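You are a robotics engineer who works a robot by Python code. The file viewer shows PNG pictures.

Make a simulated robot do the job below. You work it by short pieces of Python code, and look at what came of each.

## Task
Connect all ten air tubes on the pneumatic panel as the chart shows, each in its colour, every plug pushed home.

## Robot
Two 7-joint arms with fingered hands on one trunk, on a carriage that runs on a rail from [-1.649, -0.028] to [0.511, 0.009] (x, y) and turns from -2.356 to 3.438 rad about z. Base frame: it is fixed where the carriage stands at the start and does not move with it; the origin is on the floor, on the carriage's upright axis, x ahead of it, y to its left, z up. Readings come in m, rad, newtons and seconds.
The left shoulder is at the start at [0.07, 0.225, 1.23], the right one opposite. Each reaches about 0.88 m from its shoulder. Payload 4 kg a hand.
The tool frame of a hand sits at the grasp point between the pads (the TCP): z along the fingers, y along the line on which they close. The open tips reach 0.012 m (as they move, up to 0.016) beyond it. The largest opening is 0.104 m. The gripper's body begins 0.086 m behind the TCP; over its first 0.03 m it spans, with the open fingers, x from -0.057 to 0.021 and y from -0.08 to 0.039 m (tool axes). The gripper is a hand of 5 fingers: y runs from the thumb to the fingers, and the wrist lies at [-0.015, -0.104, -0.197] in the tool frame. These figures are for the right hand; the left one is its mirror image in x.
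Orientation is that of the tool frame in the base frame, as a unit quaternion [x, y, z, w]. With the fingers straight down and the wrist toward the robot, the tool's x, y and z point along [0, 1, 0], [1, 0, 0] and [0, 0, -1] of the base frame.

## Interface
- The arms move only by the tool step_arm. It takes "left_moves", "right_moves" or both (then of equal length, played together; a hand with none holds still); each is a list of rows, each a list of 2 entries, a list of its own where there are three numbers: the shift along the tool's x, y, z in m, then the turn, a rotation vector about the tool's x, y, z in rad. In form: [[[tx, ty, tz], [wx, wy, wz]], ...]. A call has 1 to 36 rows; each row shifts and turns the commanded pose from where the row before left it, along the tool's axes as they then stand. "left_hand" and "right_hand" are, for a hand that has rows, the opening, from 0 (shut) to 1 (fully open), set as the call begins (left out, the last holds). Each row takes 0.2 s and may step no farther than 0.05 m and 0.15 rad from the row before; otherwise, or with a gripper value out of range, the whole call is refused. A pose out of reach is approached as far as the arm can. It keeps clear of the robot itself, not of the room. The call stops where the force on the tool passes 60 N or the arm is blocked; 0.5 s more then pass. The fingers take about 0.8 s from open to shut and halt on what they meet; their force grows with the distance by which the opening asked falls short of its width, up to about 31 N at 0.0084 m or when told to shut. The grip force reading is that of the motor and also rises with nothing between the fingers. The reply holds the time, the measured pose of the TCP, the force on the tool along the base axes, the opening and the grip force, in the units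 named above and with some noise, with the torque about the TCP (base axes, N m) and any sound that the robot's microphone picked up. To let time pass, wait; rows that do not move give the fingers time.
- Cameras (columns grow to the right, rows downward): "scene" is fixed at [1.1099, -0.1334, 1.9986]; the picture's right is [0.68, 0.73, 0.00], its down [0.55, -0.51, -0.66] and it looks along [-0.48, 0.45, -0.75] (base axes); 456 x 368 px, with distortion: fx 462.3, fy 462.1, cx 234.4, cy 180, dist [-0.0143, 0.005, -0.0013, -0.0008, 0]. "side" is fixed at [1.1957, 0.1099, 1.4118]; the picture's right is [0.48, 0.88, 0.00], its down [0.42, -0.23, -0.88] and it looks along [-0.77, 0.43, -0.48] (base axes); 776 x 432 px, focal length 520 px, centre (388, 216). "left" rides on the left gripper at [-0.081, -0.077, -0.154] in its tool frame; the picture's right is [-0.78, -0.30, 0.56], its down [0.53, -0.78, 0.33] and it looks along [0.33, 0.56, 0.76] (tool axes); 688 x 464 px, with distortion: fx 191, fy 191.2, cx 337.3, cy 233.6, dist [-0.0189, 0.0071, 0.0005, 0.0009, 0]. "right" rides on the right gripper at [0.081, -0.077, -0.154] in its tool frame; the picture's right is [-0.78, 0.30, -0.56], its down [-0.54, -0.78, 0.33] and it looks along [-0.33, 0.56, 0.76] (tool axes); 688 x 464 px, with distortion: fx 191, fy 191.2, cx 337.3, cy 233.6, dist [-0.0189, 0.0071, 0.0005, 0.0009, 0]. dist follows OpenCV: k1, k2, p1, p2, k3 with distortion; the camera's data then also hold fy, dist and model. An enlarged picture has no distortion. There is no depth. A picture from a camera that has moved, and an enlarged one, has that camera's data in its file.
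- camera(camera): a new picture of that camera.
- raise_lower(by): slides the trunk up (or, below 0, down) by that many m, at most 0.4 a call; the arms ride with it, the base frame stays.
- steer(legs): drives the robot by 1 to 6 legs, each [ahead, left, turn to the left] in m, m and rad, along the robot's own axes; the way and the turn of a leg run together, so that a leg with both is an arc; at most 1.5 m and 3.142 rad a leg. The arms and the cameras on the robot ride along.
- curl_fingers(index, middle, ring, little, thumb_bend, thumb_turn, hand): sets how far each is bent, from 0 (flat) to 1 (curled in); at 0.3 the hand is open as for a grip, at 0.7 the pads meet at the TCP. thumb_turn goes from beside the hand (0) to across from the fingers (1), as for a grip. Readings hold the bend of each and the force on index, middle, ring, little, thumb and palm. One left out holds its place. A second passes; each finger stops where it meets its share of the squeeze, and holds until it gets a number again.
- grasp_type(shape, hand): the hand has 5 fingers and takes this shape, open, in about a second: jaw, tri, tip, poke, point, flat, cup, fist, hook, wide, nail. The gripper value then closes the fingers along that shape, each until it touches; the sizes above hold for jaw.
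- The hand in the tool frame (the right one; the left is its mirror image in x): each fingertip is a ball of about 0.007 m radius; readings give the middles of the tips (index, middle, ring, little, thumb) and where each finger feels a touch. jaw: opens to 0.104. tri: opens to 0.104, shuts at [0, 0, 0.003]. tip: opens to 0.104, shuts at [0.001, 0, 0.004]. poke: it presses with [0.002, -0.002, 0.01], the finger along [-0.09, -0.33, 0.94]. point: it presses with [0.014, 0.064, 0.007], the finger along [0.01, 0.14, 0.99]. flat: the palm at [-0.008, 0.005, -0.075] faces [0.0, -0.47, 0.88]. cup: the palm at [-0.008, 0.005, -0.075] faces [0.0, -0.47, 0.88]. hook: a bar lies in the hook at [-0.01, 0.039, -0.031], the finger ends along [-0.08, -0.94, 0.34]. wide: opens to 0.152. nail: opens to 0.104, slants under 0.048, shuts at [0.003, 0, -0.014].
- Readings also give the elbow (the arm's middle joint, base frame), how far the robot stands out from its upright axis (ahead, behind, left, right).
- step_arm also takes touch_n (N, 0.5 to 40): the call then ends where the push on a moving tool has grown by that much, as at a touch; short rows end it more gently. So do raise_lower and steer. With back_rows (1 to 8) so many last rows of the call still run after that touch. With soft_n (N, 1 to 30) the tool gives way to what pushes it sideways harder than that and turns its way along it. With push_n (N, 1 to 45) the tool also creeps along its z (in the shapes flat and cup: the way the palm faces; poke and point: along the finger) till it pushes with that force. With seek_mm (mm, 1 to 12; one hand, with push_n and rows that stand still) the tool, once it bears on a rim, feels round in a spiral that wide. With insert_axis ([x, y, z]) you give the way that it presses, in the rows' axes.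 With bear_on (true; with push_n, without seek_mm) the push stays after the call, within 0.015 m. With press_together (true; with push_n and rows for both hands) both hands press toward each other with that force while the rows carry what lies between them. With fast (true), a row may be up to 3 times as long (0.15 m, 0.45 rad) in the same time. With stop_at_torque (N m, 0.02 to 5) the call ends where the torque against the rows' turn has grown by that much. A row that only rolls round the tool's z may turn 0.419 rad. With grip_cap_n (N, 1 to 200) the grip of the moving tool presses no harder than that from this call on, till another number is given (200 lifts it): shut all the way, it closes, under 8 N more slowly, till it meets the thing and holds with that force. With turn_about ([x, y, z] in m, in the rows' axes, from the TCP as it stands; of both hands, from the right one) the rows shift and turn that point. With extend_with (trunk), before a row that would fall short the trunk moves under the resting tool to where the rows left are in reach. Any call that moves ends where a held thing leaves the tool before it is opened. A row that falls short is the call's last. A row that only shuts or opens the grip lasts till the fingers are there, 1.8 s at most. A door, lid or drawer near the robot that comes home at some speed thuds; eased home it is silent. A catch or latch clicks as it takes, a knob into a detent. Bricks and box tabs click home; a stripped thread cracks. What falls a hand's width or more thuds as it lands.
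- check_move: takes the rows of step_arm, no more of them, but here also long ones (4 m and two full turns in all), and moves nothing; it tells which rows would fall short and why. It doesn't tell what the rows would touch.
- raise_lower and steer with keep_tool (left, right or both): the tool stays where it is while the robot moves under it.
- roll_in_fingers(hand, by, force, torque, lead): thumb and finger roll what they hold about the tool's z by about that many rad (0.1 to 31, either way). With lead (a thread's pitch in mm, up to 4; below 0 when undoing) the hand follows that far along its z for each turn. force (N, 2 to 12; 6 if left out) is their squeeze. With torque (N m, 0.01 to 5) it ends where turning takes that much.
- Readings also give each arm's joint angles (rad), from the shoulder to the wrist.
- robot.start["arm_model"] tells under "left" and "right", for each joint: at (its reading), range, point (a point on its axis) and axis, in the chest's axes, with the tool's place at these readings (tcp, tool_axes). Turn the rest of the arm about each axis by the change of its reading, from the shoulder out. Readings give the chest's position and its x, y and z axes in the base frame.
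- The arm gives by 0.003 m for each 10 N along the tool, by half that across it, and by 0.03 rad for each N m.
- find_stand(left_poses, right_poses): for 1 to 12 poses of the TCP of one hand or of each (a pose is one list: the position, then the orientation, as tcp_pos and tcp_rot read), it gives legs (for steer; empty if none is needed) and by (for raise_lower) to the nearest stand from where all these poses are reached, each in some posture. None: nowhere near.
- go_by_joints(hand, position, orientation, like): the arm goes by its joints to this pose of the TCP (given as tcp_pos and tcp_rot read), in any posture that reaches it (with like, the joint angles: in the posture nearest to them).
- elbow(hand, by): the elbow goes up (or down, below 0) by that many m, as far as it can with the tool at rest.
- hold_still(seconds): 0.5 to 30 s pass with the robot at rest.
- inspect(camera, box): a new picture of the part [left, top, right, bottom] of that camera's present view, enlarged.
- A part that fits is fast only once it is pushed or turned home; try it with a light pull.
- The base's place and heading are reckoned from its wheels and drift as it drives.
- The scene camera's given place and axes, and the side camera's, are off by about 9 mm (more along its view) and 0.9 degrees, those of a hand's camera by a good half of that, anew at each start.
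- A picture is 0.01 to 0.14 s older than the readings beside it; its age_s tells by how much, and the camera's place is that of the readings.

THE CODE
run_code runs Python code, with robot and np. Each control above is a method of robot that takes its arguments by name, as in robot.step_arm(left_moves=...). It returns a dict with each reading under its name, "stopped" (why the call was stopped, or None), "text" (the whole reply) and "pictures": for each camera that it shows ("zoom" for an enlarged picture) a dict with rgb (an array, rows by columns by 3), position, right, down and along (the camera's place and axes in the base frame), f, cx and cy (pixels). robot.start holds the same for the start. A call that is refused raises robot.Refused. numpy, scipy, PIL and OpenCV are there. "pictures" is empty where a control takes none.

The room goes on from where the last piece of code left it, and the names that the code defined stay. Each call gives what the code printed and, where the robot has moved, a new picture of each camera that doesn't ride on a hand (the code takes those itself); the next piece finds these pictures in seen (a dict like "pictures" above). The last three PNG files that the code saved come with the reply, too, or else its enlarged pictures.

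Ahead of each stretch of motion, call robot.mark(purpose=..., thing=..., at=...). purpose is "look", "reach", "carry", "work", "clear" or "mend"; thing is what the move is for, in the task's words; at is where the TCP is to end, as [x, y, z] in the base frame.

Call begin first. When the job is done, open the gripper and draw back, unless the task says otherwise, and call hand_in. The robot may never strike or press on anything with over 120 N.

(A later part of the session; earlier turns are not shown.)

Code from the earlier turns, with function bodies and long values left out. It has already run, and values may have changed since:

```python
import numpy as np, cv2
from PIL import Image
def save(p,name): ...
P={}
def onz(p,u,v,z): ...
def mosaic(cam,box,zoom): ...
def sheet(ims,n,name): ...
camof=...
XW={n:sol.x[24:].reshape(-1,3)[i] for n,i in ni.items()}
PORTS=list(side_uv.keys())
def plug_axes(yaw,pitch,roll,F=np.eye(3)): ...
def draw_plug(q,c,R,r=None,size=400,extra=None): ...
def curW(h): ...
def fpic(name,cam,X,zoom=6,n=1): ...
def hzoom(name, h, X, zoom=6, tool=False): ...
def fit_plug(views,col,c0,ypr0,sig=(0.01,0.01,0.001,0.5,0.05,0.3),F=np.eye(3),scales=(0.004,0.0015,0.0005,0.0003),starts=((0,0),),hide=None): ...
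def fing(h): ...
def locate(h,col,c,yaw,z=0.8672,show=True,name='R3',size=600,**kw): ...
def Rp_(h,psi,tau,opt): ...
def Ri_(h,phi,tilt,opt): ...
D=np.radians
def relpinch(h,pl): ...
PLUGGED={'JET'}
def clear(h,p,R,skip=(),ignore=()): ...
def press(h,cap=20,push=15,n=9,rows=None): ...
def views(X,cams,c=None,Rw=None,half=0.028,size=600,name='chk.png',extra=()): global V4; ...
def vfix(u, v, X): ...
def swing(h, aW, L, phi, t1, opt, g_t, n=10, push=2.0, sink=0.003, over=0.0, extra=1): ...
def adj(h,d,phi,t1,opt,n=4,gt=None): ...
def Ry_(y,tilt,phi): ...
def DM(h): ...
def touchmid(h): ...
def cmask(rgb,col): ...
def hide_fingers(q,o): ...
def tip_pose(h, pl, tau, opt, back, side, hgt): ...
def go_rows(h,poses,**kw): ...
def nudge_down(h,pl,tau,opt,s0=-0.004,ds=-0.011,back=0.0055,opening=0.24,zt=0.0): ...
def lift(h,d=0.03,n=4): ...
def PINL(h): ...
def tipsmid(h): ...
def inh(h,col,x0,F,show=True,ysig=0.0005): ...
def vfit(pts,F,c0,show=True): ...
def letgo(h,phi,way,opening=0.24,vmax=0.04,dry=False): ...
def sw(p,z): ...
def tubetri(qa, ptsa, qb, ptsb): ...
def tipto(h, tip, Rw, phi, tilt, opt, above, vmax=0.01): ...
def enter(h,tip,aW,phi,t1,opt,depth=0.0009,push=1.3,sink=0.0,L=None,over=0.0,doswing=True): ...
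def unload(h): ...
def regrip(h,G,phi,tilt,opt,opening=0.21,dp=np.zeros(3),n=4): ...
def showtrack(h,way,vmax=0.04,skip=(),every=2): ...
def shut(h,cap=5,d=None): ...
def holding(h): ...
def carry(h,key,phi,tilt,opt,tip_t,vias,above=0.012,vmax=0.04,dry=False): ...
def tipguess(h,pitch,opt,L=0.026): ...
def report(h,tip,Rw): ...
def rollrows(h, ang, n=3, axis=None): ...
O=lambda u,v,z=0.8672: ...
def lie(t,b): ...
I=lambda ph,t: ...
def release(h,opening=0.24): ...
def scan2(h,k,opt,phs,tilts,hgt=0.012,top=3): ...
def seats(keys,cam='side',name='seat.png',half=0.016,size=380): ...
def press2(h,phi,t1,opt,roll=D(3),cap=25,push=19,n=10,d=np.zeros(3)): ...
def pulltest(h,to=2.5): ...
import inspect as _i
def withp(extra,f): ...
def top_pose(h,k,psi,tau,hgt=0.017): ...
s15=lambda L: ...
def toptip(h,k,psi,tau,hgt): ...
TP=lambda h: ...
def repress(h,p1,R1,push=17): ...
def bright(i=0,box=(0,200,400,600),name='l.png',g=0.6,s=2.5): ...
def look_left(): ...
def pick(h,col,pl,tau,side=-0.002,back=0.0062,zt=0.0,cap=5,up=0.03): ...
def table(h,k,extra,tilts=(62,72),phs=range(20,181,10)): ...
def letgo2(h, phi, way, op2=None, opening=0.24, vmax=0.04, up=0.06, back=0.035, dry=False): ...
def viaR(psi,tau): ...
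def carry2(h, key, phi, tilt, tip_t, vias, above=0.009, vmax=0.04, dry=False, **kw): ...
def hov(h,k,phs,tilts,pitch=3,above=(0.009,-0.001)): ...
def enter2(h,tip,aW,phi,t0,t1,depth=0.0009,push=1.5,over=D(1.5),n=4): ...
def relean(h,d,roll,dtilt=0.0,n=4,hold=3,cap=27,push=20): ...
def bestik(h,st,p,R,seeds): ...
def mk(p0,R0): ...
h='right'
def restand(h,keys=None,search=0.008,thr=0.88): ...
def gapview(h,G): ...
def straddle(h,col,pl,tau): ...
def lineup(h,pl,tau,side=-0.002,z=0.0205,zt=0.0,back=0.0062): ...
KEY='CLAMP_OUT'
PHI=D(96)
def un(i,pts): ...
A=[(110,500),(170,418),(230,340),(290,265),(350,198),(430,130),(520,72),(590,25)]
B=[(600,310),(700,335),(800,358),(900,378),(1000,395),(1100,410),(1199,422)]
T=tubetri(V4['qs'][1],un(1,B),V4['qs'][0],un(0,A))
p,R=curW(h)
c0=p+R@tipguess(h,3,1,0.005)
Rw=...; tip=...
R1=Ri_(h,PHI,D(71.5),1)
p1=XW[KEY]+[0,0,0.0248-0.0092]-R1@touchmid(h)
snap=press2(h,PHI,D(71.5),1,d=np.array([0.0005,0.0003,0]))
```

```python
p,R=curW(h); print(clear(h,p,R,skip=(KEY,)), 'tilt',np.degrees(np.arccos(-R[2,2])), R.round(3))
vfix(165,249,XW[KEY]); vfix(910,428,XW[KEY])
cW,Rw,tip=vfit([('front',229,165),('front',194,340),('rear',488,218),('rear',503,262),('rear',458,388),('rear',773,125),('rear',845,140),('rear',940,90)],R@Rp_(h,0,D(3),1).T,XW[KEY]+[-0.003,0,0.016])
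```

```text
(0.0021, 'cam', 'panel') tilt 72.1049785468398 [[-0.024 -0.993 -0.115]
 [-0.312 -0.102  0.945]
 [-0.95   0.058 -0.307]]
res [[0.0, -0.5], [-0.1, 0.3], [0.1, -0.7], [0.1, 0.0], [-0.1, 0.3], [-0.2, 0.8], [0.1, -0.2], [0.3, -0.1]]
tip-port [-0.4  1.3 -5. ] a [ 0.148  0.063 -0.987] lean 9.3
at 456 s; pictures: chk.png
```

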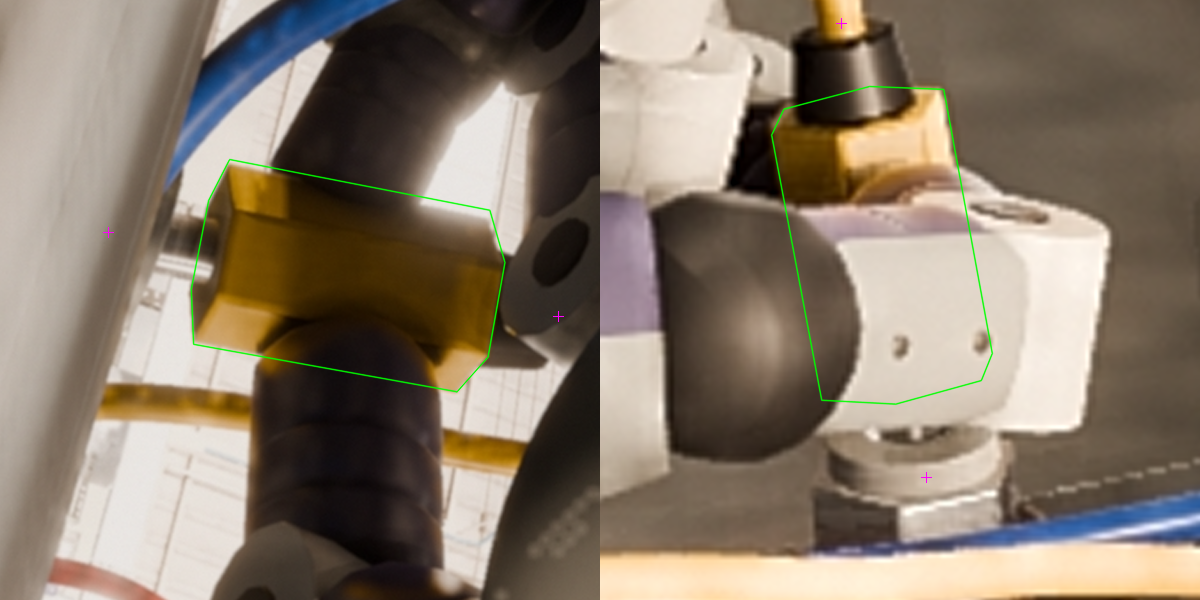

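```python
rows=relean(h,[0.0035,0.0012,0],D(3),-D(4.5),n=4,hold=3)
snap=press(h,27,20,rows=rows); print(snap)
views(XW[KEY]+[0,0,0.012],[h,'side'],half=0.026)
```

```text
tilt 67.7 clear at home (0.0033, 'wrist', 'pLIFT_IN')
t 458.1 stopped None | pos [0.0723, 0.53, 0.9206] F [-3.7, 1.7, 20.5] T [-0.28, 0.06, -0.07] open 0.007 grip 26.7
   q [1.014, 0.696, -2.122, 1.812, -0.892, -1.073, 0.963] elbow [0.4349, 0.4362, 1.2046] chest [0.1476, 0.0003, 1.3576] base [0.1513, 0.004, 1.963]
    ['right_touch: [[0.0025, 0.0074, -0.0144], -, -, -, [-0.0009, -0.0069, -0.0154]]', "right joints allow a turn about the tool's z of: [2.967, -3.491]", 'heard: snap', 'stops so far: 1, the hardest at 72 N']
   tips [0.003, 0.0103, -0.014] [-0.0013, -0.0114, -0.016] ff [25.6, 0.0, 0.0, 0.0, 23.8, 0.1] tipsW [[0.0616, 0.5159, 0.9242], [0.0836, 0.5177, 0.9265]]
moved [ 3.3  0.4 -6. ]
True
at 458 s; pictures: scene, side, chk.png
```

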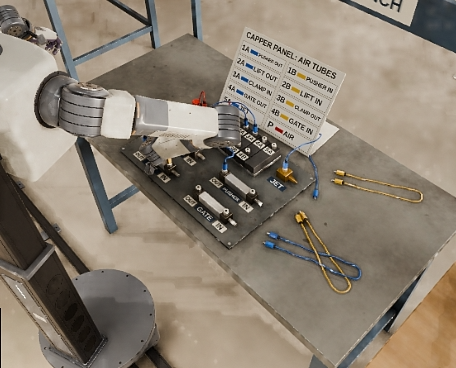

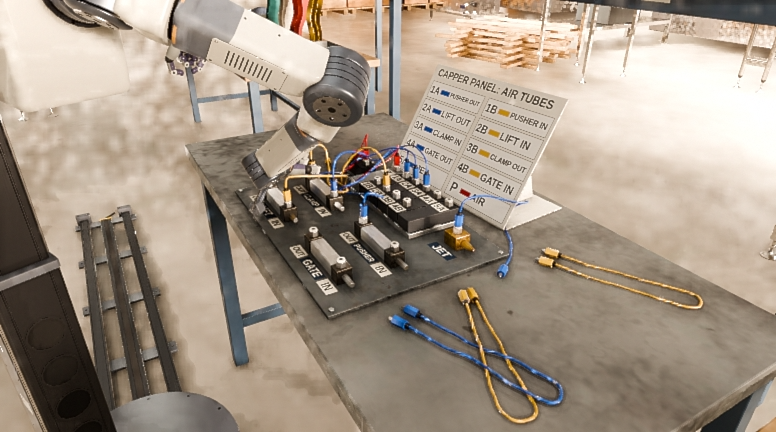

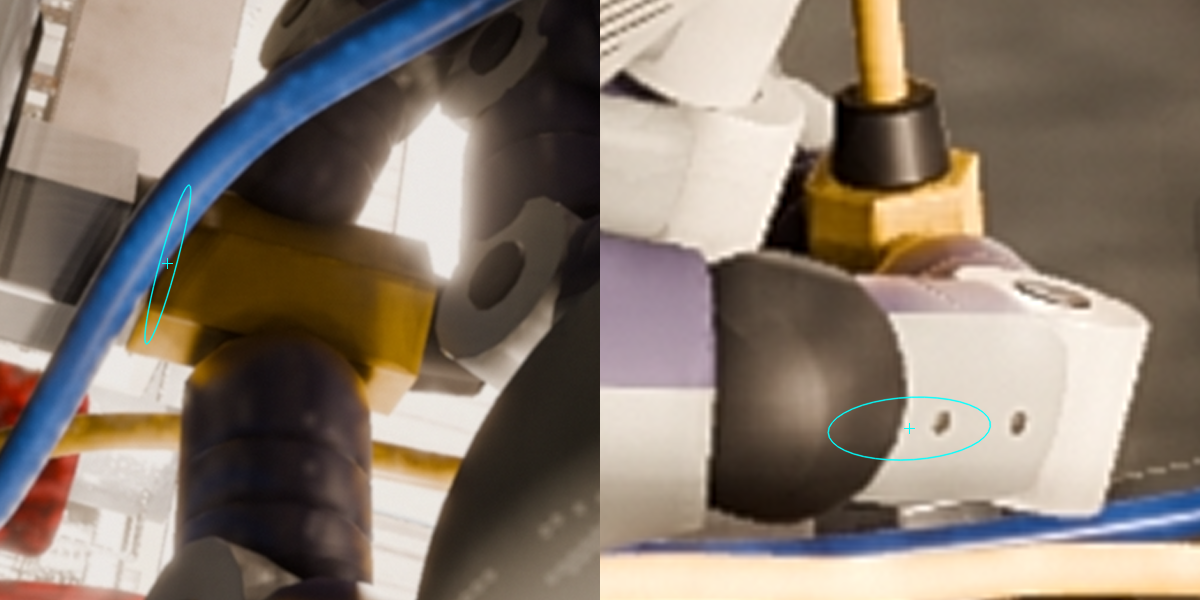

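```python
print(pulltest(h,1.2)); PLUGGED.add(KEY)
```

```text
t 459.2 stopped None | pos [0.0727, 0.5301, 0.924] F [-5.6, 1.9, -6.2] T [0.12, 0.07, -0.07] open 0.0063 grip 26.4
   q [1.023, 0.716, -2.121, 1.841, -0.878, -1.059, 0.935] elbow [0.4386, 0.4396, 1.2081] chest [0.1471, 0.0032, 1.3571] base [0.1513, 0.004, 1.963]
    ['right_touch: [[0.0039, 0.0075, -0.0128], -, -, -, [0.0032, -0.0075, -0.013]]', "right joints allow a turn about the tool's z of: [3.142, -3.491]", 'stops so far: 1, the hardest at 72 N']
moved [0.4 0.1 3.4]
True
at 459 s; pictures: scene, side
```

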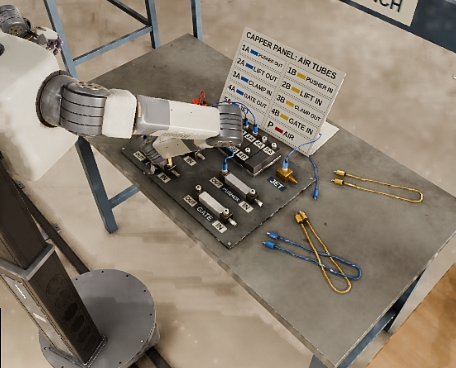

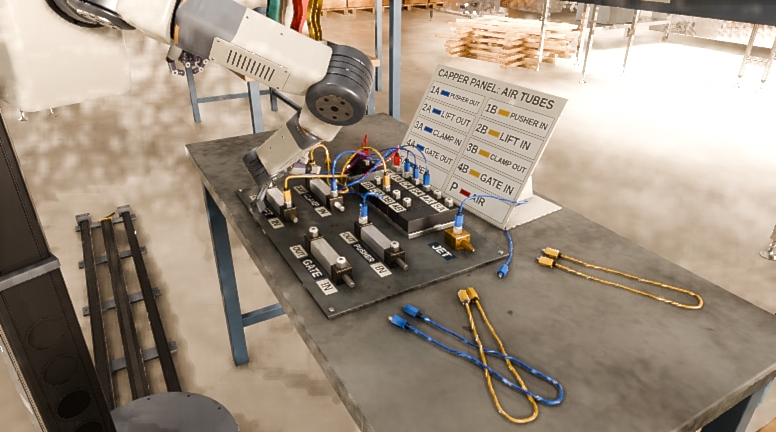

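```python
Vold=V4
views(XW[KEY]+[0,0,0.012],[h,'side'],half=0.026)
a=cv2.warpAffine(Vold['qs'][1]['rgb'],Vold['Ms'][1],(600,600),flags=cv2.INTER_CUBIC); b=cv2.warpAffine(V4['qs'][1]['rgb'],V4['Ms'][1],(600,600),flags=cv2.INTER_CUBIC)
Image.fromarray(np.hstack([a[:,150:450],b[:,150:450]])).save('cmp.png')
P['md']=mosaic('side',[255,115,440,225],6); camof['md']='side'; save(P['md'],'md.png')
```

```text
at 459 s; pictures: chk.png, cmp.png, md.png
```

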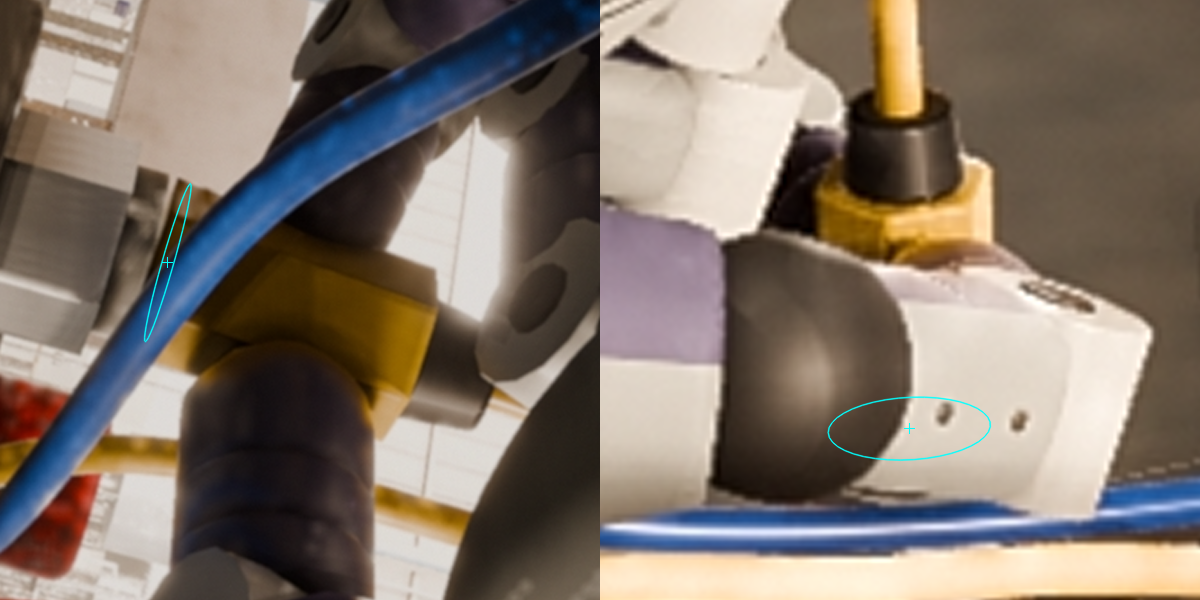

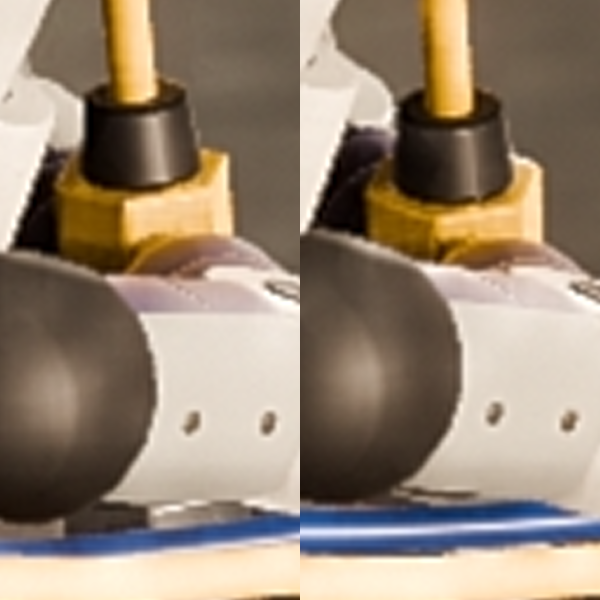

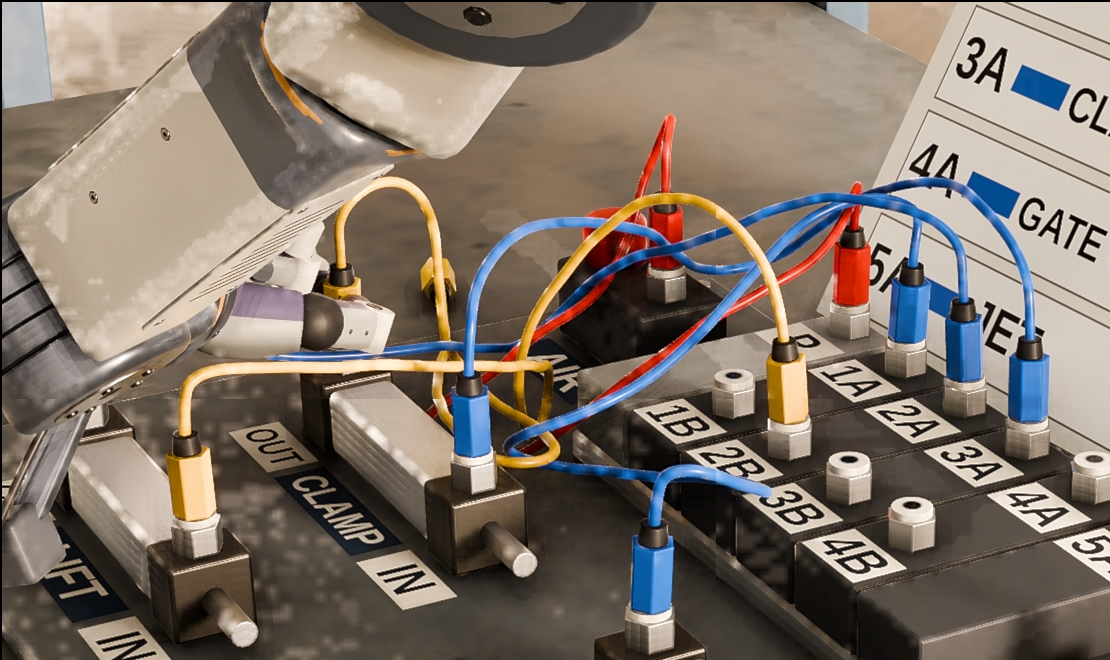

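```python
print({k:XW[k].round(3).tolist() for k in PORTS})
print(onz(P['md'],437,277,0.8672))
P['ms']=mosaic('scene',[100,70,260,180],6); camof['ms']='scene'
Image.fromarray(cv2.resize(P['ms']['rgb'],None,fx=1.3,fy=1.3,interpolation=cv2.INTER_CUBIC)).save('ms.png')
q=robot.camera(camera='left')['pictures']['left']; Image.fromarray(cv2.resize(q['rgb'],None,fx=1.6,fy=1.6,interpolation=cv2.INTER_CUBIC)).save('l.png')
print(q['position'],q['along'])
```

```text
{'LIFT_OUT': [0.075, 0.405, 0.914], 'LIFT_IN': [0.201, 0.408, 0.914], 'CLAMP_OUT': [0.073, 0.515, 0.914], 'CLAMP_IN': [0.199, 0.518, 0.914], 'GATE_OUT': [0.346, 0.41, 0.914], 'GATE_IN': [0.472, 0.413, 0.914], 'PUSHER_OUT': [0.343, 0.52, 0.914], 'PUSHER_IN': [0.47, 0.523, 0.914], 'AIR': [0.078, 0.661, 0.919], 'JET': [0.469, 0.668, 0.913], 'P': [0.158, 0.705, 0.923], '1A': [0.202, 0.706, 0.923], '2A': [0.246, 0.707, 0.923], '3A': [0.29, 0.708, 0.923], '4A': [0.334, 0.708, 0.923], '5A': [0.378, 0.709, 0.923], '1B': [0.203, 0.627, 0.923], '2B': [0.247, 0.628, 0.923], '3B': [0.291, 0.629, 0.923], '4B': [0.335, 0.629, 0.923]}
[-0.0327  0.6022  0.8672]
[-0.2071  0.2855  1.2179] [-0.6052  0.3954 -0.6909]
at 459 s; pictures: ms.png, l.png
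```

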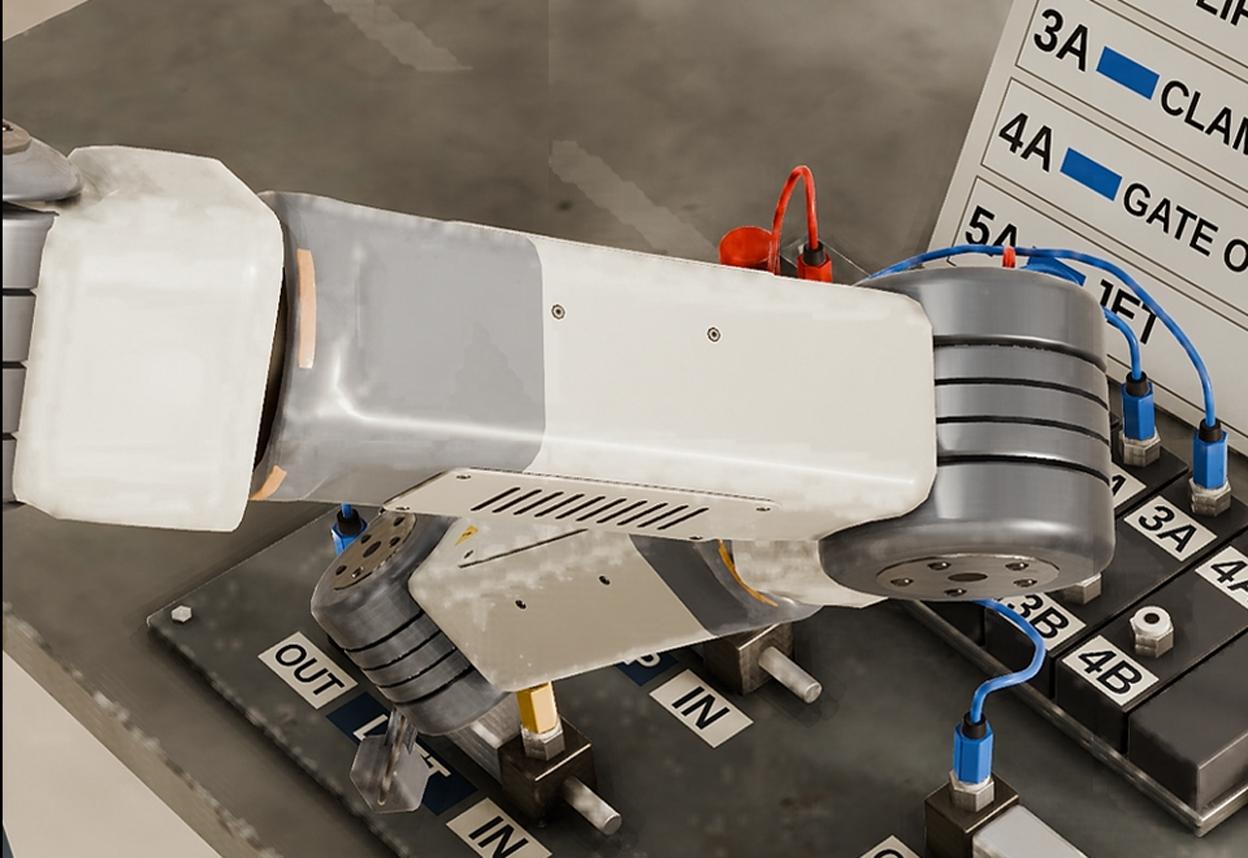

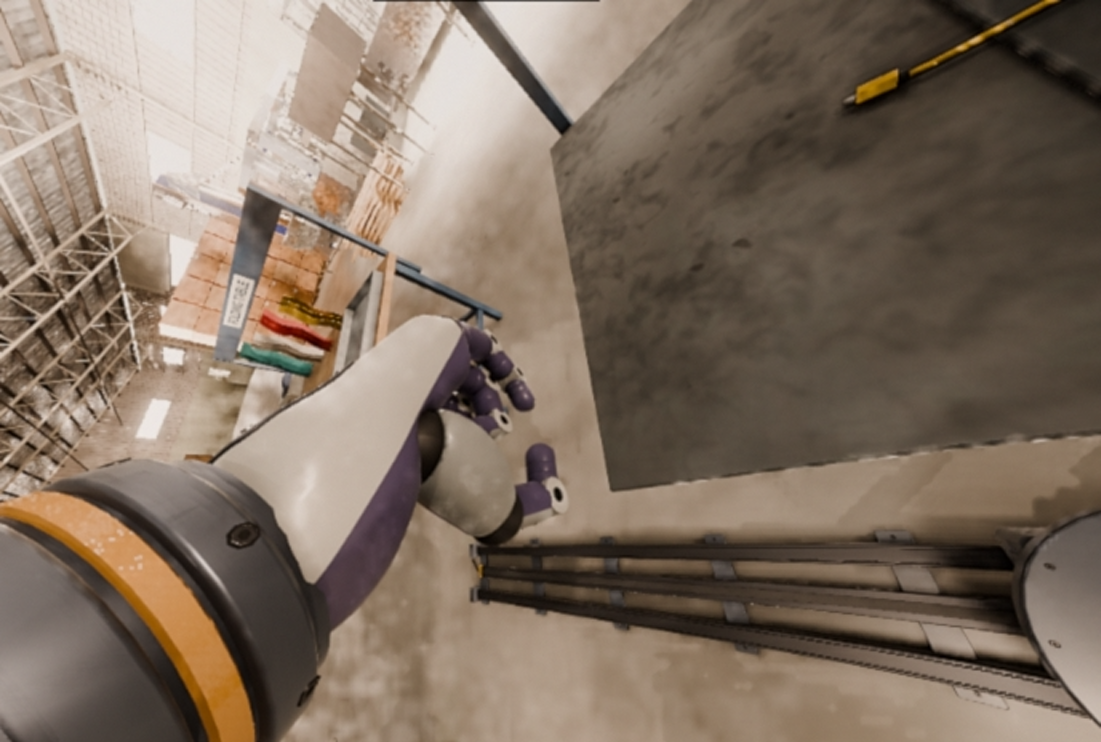

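```python
qa=hzoom('La','left',np.array([-0.06,0.61,0.8672]),zoom=5); qb=fpic('Sb','side',np.array([-0.06,0.61,0.8672]))
x,e=fit_plug([qa,qb],'yellow',np.array([-0.062,0.613,0.8672]),[D(160),0,0],sig=(0.01,0.01,0.00005,0.5,0.005,0.02),starts=((0,0),(0.2,0),(-0.2,0))); print(x,np.degrees(x[3]),e)
sheet([draw_plug(q,x[:3],plug_axes(*x[3:6]),size=450) for q in (qa,qb)],2,'chk.png')
```

```text
[-0.0671  0.6205  0.8672  2.8187 -0.0014 -0.0212] 161.4981894500978 0.0006445078842844539
at 459 s; pictures: chk.png
```

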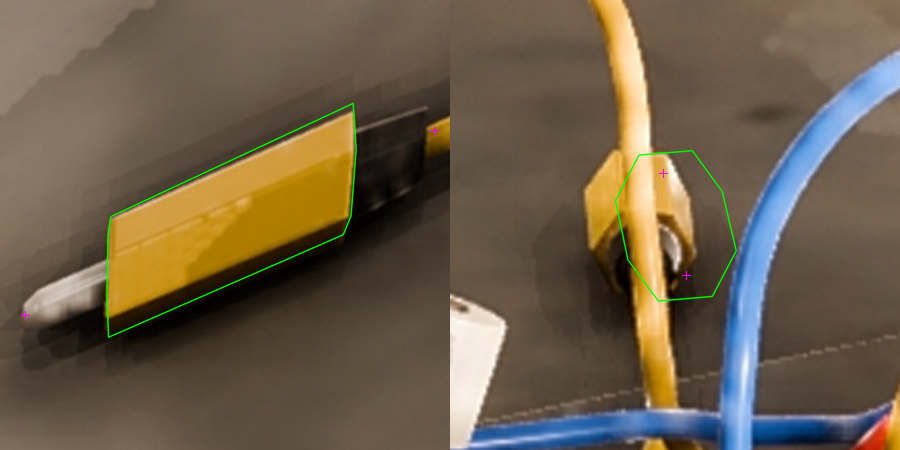

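```python
pl=np.array([-0.0685,0.6155,0.8672,D(160),0,0]); tau=D(8)
NEXT='second plug of the yellow tube for 3B'
V=lambda v:(np.array(v[:3]),Rp_(h,D(v[3]),D(v[4]),1))
way=[V((0.035,0.505,1.02,255,-44)),V((-0.01,0.54,1.005,220,-20)),V((-0.05,0.585,0.96,178,2)),tip_pose(h,pl,tau,1,0.006,-0.003,0.05),tip_pose(h,pl,tau,1,0.006,-0.003,0.026)]
letgo2(h,PHI,way,dry=True)
print(clear(h,*tip_pose(h,pl,tau,1,0.006,-0.003,0.007),ignore=('table',)))
table(h,'3B',[],tilts=(62,68,74),phs=range(90,171,5)); print(list(range(90,171,5)))
```

```text
path clear (0.0184, 't_tip', 'table', 22)
23 rows; check: every row is in reach
right fingertips at the last pose, as now bent (base frame): [[-0.058, 0.621, 0.887], [-0.045, 0.603, 0.93], [-0.029, 0.596, 0.934], [-0.018, 0.589, 0.938], [-0.063, 0.6, 0.889]]
0 [0.072 0.519 0.934] (0.0207, 'wrist', 'pLIFT_IN') [ 0.94  0.76 -2.01  1.9  -0.89 -1.03  0.85] 0.0 0.55 [0.46 0.43 1.2 ]
2 [0.074 0.496 0.989] (0.0551, 't_meta', 'pLIFT_OUT') [ 0.82  0.81 -1.77  2.12 -0.7  -1.14  0.66] 0.0 0.39 [0.48 0.41 1.18]
4 [0.05  0.501 1.015] (0.0876, 't_ip', 'pLIFT_OUT') [ 0.84  0.71 -1.55  2.18 -0.22 -1.27  0.43] 0.0 0.33 [0.45 0.42 1.18]
6 [0.027 0.509 1.02 ] (0.0979, 't_ip', 'pLIFT_OUT') [ 0.85  0.58 -1.4   2.09  0.03 -1.4   0.4 ] 0.0 0.42 [0.4  0.42 1.16]
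8 [0.011 0.52  1.015] (0.1046, 't_ip', 'pLIFT_OUT') [ 0.81  0.48 -1.28  1.99  0.1  -1.49  0.5 ] 0.0 0.51 [0.37 0.42 1.15]
10 [-0.003  0.533  1.009] (0.1154, 't_ip', 'pLIFT_OUT') [ 0.8   0.4  -1.18  1.86  0.16 -1.55  0.62] 0.0 0.46 [0.35 0.41 1.14]
12 [-0.016  0.546  1.001] (0.124, 't_ip', 'CLAMP') [ 0.8   0.33 -1.12  1.75  0.18 -1.58  0.78] 0.0 0.43 [0.33 0.41 1.13]
14 [-0.029  0.558  0.991] (0.1225, 'r_pip', 'knob') [ 0.78  0.27 -1.08  1.65  0.14 -1.59  0.97] 0.0 0.42 [0.31 0.4  1.13]
16 [-0.04   0.572  0.977] (0.1028, 'r_pip', 'knob') [ 0.77  0.22 -1.04  1.54  0.11 -1.58  1.16] 0.0 0.43 [0.29 0.4  1.12]
18 [-0.052  0.588  0.956] (0.0784, 'r_pip', 'knob') [ 0.76  0.16 -1.    1.4   0.07 -1.55  1.36] 0.0 0.46 [0.27 0.39 1.12]
20 [-0.064  0.61   0.907] (0.0414, 'r_pip', 'airblock') [ 0.75  0.05 -0.99  1.14 -0.02 -1.45  1.6 ] 0.0 0.46 [0.24 0.37 1.11]
22 [-0.064  0.611  0.871] (0.0184, 't_tip', 'table') [ 0.73  0.02 -1.    1.02 -0.05 -1.36  1.68] 0.0 0.42 [0.23 0.37 1.11]
(0.0098, 'r_pip', 'panel')
r 3B         t62   -0    3    6    6    6    6    3    0    5   11   13   15   18   11   -4  -18  -17 + []
r 3B         t68    2    4    5    5   -0   -3   -7  -12   -2   10   12   14   17   10   -5  -19  -18 + 
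r 3B         t74   -4   -2    1   -2  -13  -21  -21  -20   -6    8    9    9    9    1  -15  -22  -19 + 
[90, 95, 100, 105, 110, 115, 120, 125, 130, 135, 140, 145, 150, 155, 160, 165, 170]
at 459 s; pictures: scene, side
```

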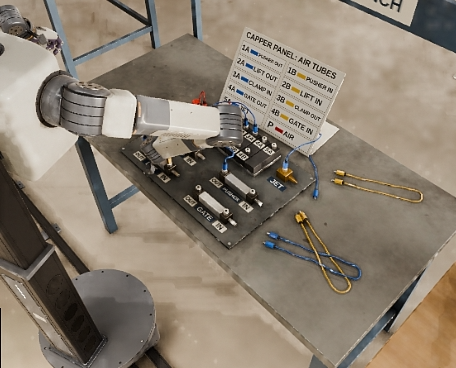

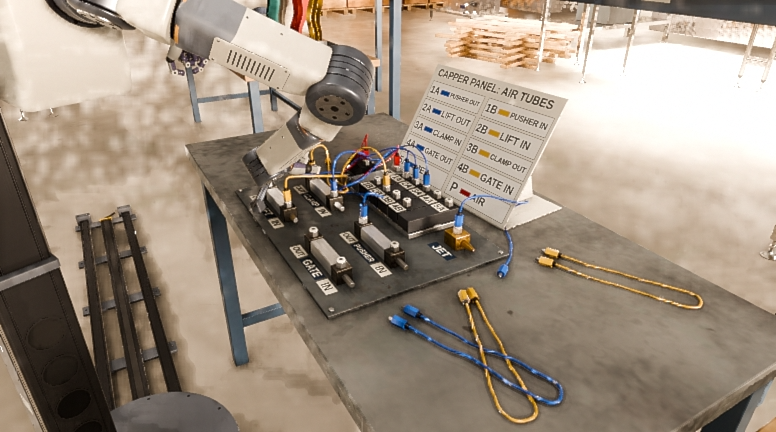

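```python
views(XW[KEY]+[0,0,0.012],[h,'side'],half=0.026); bright(0,box=(50,120,500,470),s=2.4)
```

```text
at 459 s; pictures: chk.png, l.png
```

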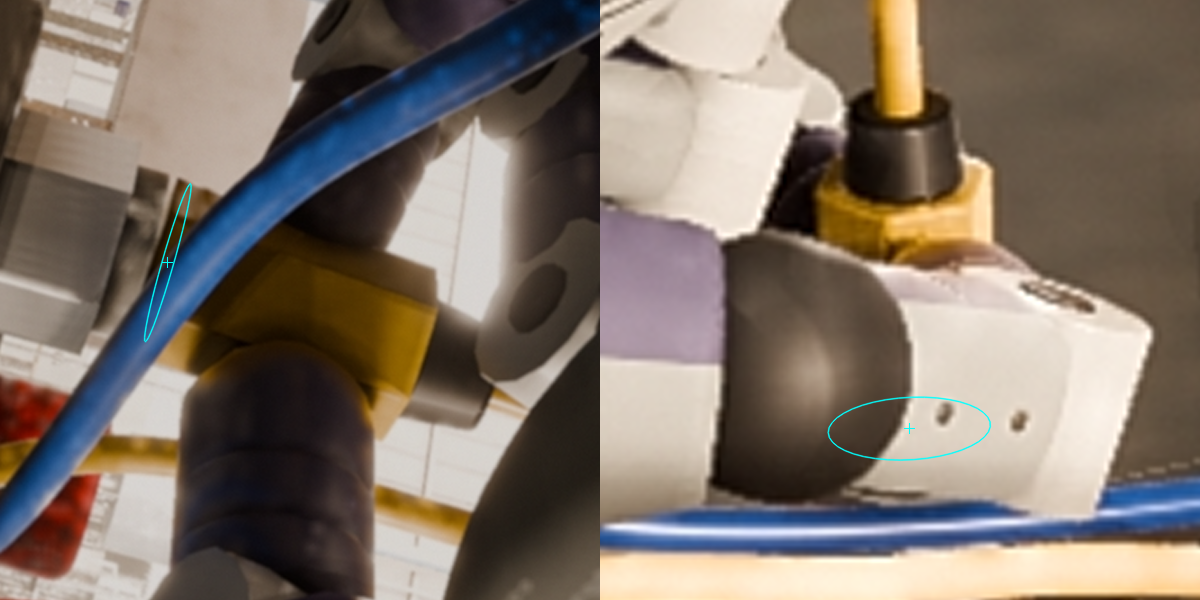

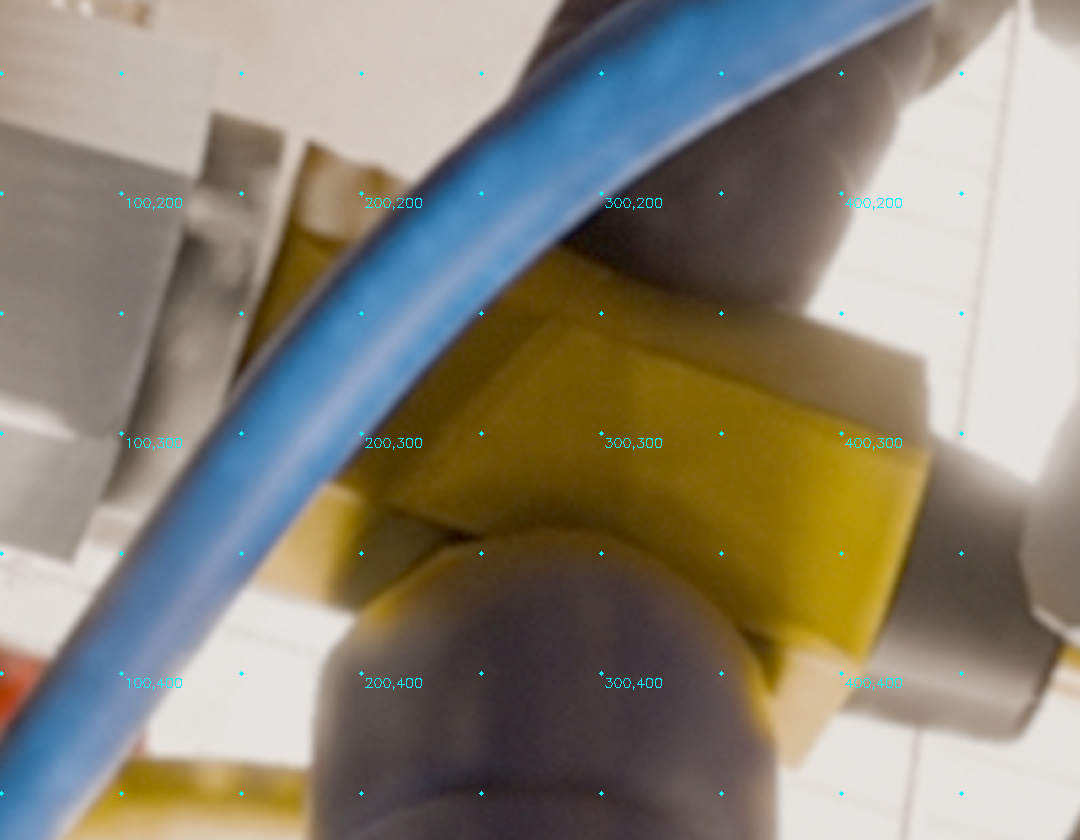

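```python
src=_i.getsource(pulltest).replace('(1900-900','(2250-900'); exec(src)
letgo2(h,PHI,way); fing(h)
pl=locate(h,'yellow',pl[:3],pl[3],hide=hide_fingers); relpinch(h,pl)
seats(['CLAMP_OUT','LIFT_OUT','CLAMP_IN','LIFT_IN'])
q=robot.camera(camera='right')['pictures']['right']; Image.fromarray(cv2.resize(q['rgb'],None,fx=1.6,fy=1.6,interpolation=cv2.INTER_CUBIC)).save('r.png')
```

```text
path clear (0.0184, 't_tip', 'table', 22)
23 rows; check: every row is in reach
right fingertips at the last pose, as now bent (base frame): [[-0.058, 0.621, 0.887], [-0.045, 0.603, 0.93], [-0.029, 0.596, 0.934], [-0.018, 0.589, 0.938], [-0.063, 0.6, 0.889]]
t 460.3 stopped None | pos [0.0772, 0.5287, 0.9234] F [0.3, 0.5, -0.5] T [-0.03, 0.0, -0.02] open 0.0266 grip 0.1
   q [1.019, 0.717, -2.121, 1.838, -0.883, -1.059, 0.941] elbow [0.4395, 0.4398, 1.2066] chest [0.1483, 0.0033, 1.3569] base [0.1514, 0.004, 1.963]
    ["right joints allow a turn about the tool's z of: [3.142, -3.491]", 'stops so far: 1, the hardest at 72 N']
t 465.4 stopped None | pos [-0.0642, 0.6115, 0.8719] F [-0.2, -0.5, 0.1] T [0.01, 0.0, 0.01] open 0.025 grip 0.0
   q [0.867, 0.065, -1.279, 0.991, 0.185, -1.335, 1.836] elbow [0.2307, 0.397, 1.1441] chest [0.1483, 0.0036, 1.3574] base [0.1513, 0.004, 1.963]
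    ["right joints allow a turn about the tool's z of: [0.698, -1.396]", 'stops so far: 1, the hardest at 72 N']
   tips [0.0024, 0.0205, -0.0136] [0.0017, -0.021, -0.0151] ff [0.0, 0.0, 0.0, 0.0, 0.0, 0.2] tipsW [[-0.06, 0.6315, 0.8857], [-0.0734, 0.5922, 0.8871]]
plug [-0.0681  0.6159  0.8672  2.7796 -0.0009  0.0315] yaw 159.3 err 9e-05
pinch rel. to plug (mm): along -2.8 side -3.3 up 19.2
at 465 s; pictures: scene, side, chk.png, seat.png, r.png
```

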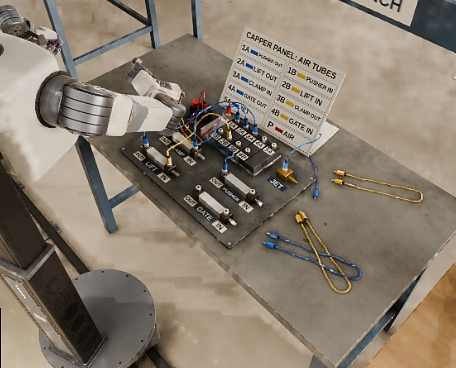

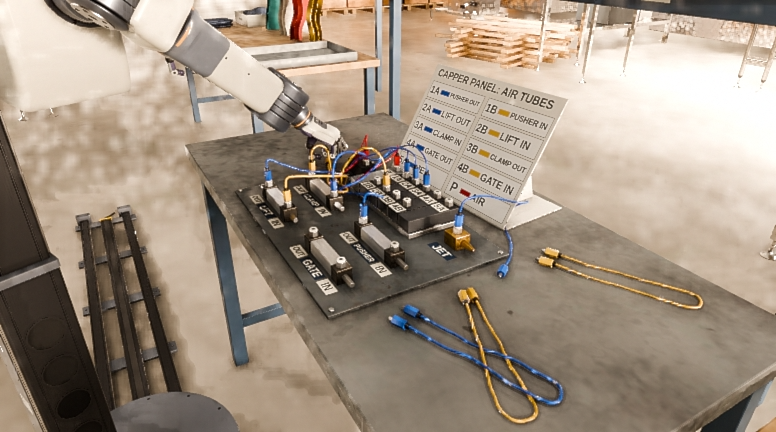

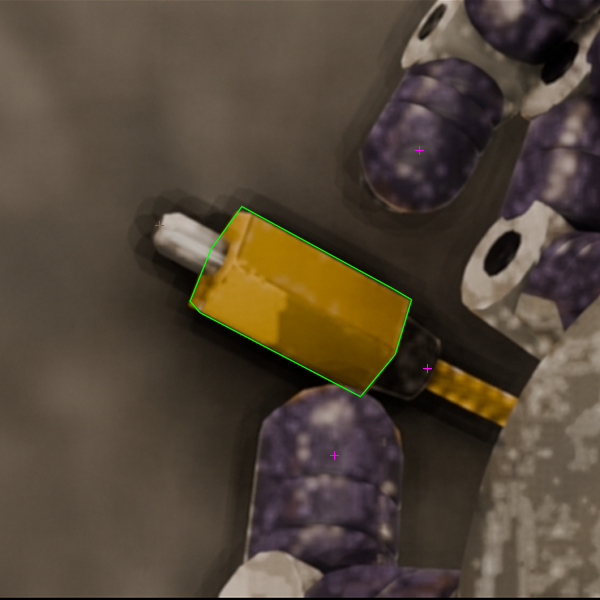

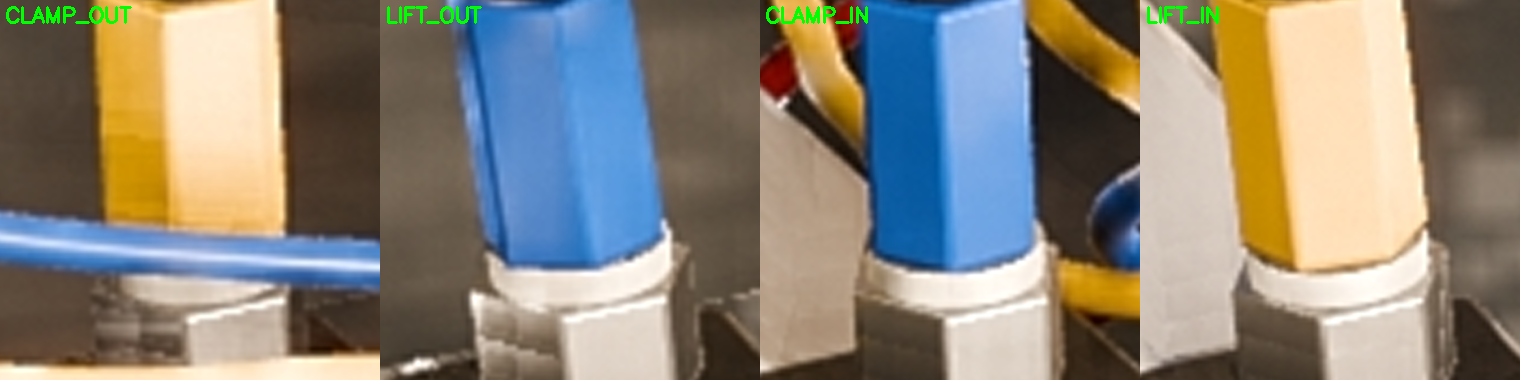

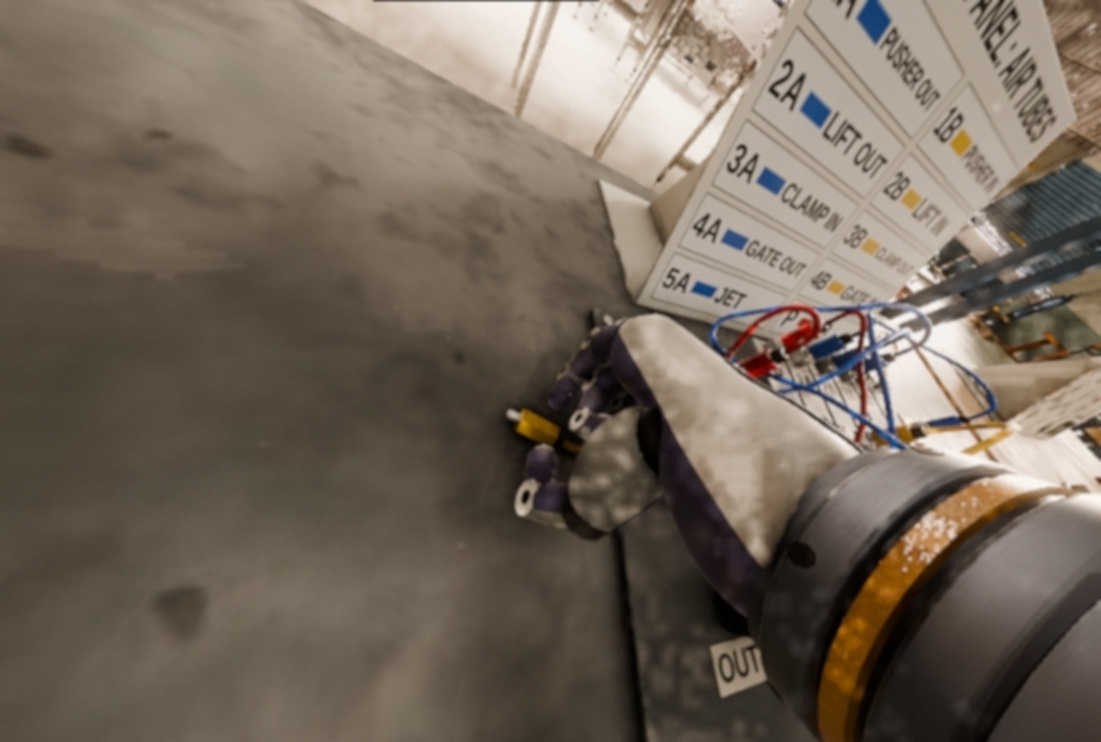

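```python
pick(h,'yellow',pl,tau,side=-0.002)
```

```text
t 467.5 stopped stopped in row 7 (right hand): the force on the tool changed by as much as was asked; the commanded pose now lies on the row's line, as far along as the tool got | pos [-0.0606, 0.6129, 0.8524] F [-0.9, -0.2, 1.3] T [-0.03, 0.0, 0.01] open 0.0252 grip 0.0
   q [0.846, 0.049, -1.278, 0.935, 0.162, -1.295, 1.85] elbow [0.2295, 0.3928, 1.1356] chest [0.1482, 0.0034, 1.3573] base [0.1513, 0.004, 1.963]
    ['right_touch: [[0.0008, 0.0204, -0.0073], -, -, -, [-0.0018, -0.023, -0.0074]]', "right joints allow a turn about the tool's z of: [0.524, -1.396]", 'stops so far: 1, the hardest at 72 N', "stopped in row 7 (right hand): the force on the tool changed by as much as was asked; the commanded pose now lies on the row's line, as far along as the tool got"]
   tips [0.0024, 0.0205, -0.0136] [0.0029, -0.0211, -0.0153] ff [0.4, 0.0, 0.0, 0.0, 0.6, 0.0] tipsW [[-0.0561, 0.6328, 0.8662], [-0.071, 0.594, 0.868]]
plug [-0.0683  0.6167  0.8672  2.7816 -0.0006 -0.0007] yaw 159.4 err 7e-05
pinch rel. to plug (mm): along -5.6 side -1.5 up -0.1
t 469.5 stopped None | pos [-0.0598, 0.6114, 0.8529] F [0.1, 0.0, 2.5] T [-0.01, -0.01, -0.01] open 0.0105 grip 4.3
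   q [0.845, 0.047, -1.278, 0.937, 0.161, -1.295, 1.852] elbow [0.2322, 0.3909, 1.1346] chest [0.1484, 0.0033, 1.3573] base [0.1513, 0.004, 1.963]
    ['right_touch: [[0.004, 0.0079, -0.013], -, -, -, [0.0014, -0.0089, -0.0128]]', "right joints allow a turn about the tool's z of: [0.524, -1.396]", 'stops so far: 1, the hardest at 72 N']
   tips [0.0043, 0.0128, -0.0142] [0.0034, -0.0133, -0.0149] ff [5.9, 0.0, 0.0, 0.0, 5.7, 0.0] tipsW [[-0.0597, 0.6247, 0.8676], [-0.068, 0.5999, 0.8681]]
t 470.7 stopped None | pos [-0.0599, 0.6123, 0.8807] F [0.4, 0.5, 0.3] T [-0.03, 0.01, -0.02] open 0.0098 grip 4.9
   q [0.862, 0.082, -1.253, 1.037, 0.175, -1.374, 1.827] elbow [0.2382, 0.3993, 1.1373] chest [0.1483, 0.0035, 1.3573] base [0.1513, 0.004, 1.963]
    ['right_touch: [[0.0031, 0.0073, -0.015], -, -, -, [0.0018, -0.0092, -0.0134]]', "right joints allow a turn about the tool's z of: [0.698, -1.396]", 'stops so far: 1, the hardest at 72 N']
   tips [0.0044, 0.0127, -0.013] [0.0034, -0.0133, -0.0149] ff [4.3, 0.0, 0.1, 0.0, 3.8, 0.0] tipsW [[-0.0601, 0.6256, 0.8942], [-0.0681, 0.6008, 0.8959]]
holding True
at 471 s; pictures: scene, side, chk.png
```

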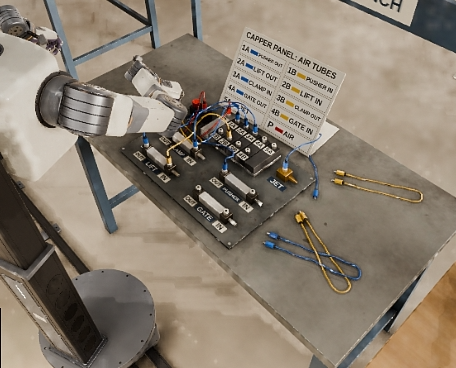

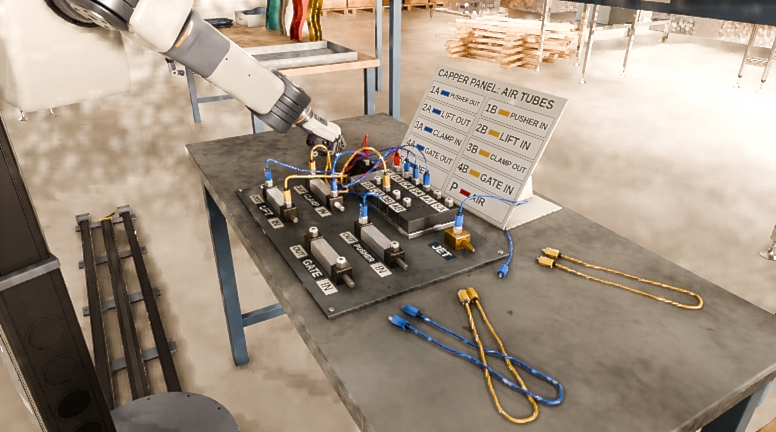

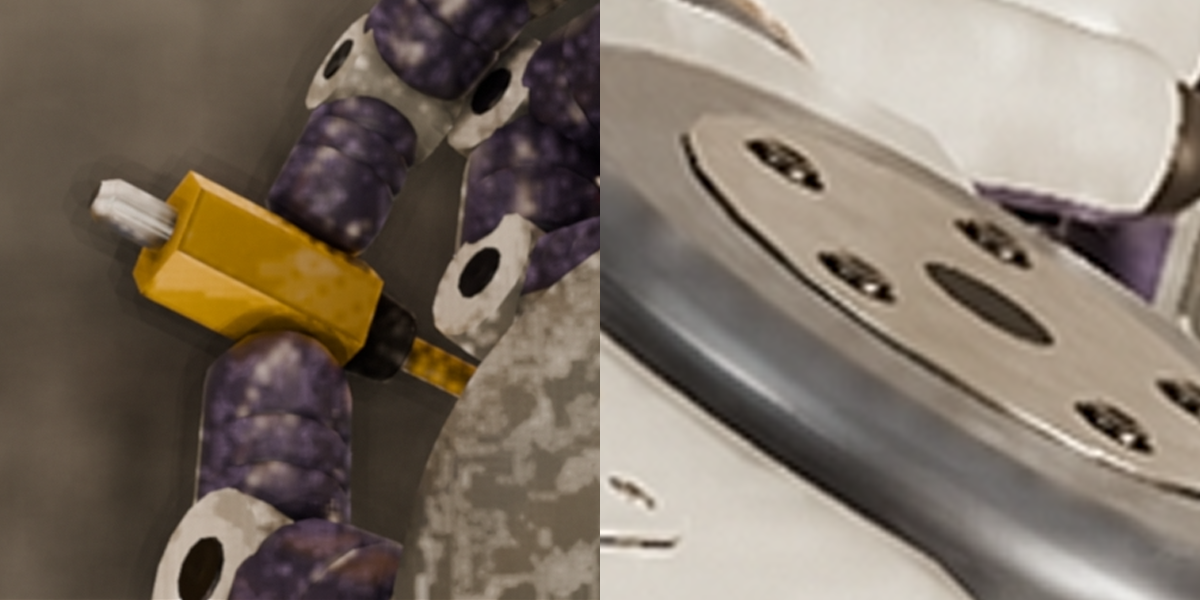

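```python
P['md']=mosaic('side',[255,125,440,230],7); camof['md']='side'; save(P['md'],'md.png')
P['ms']=mosaic('scene',[135,85,265,185],9); camof['ms']='scene'; save(P['ms'],'ms.png')
```

```text
at 471 s; pictures: md.png, ms.png
```

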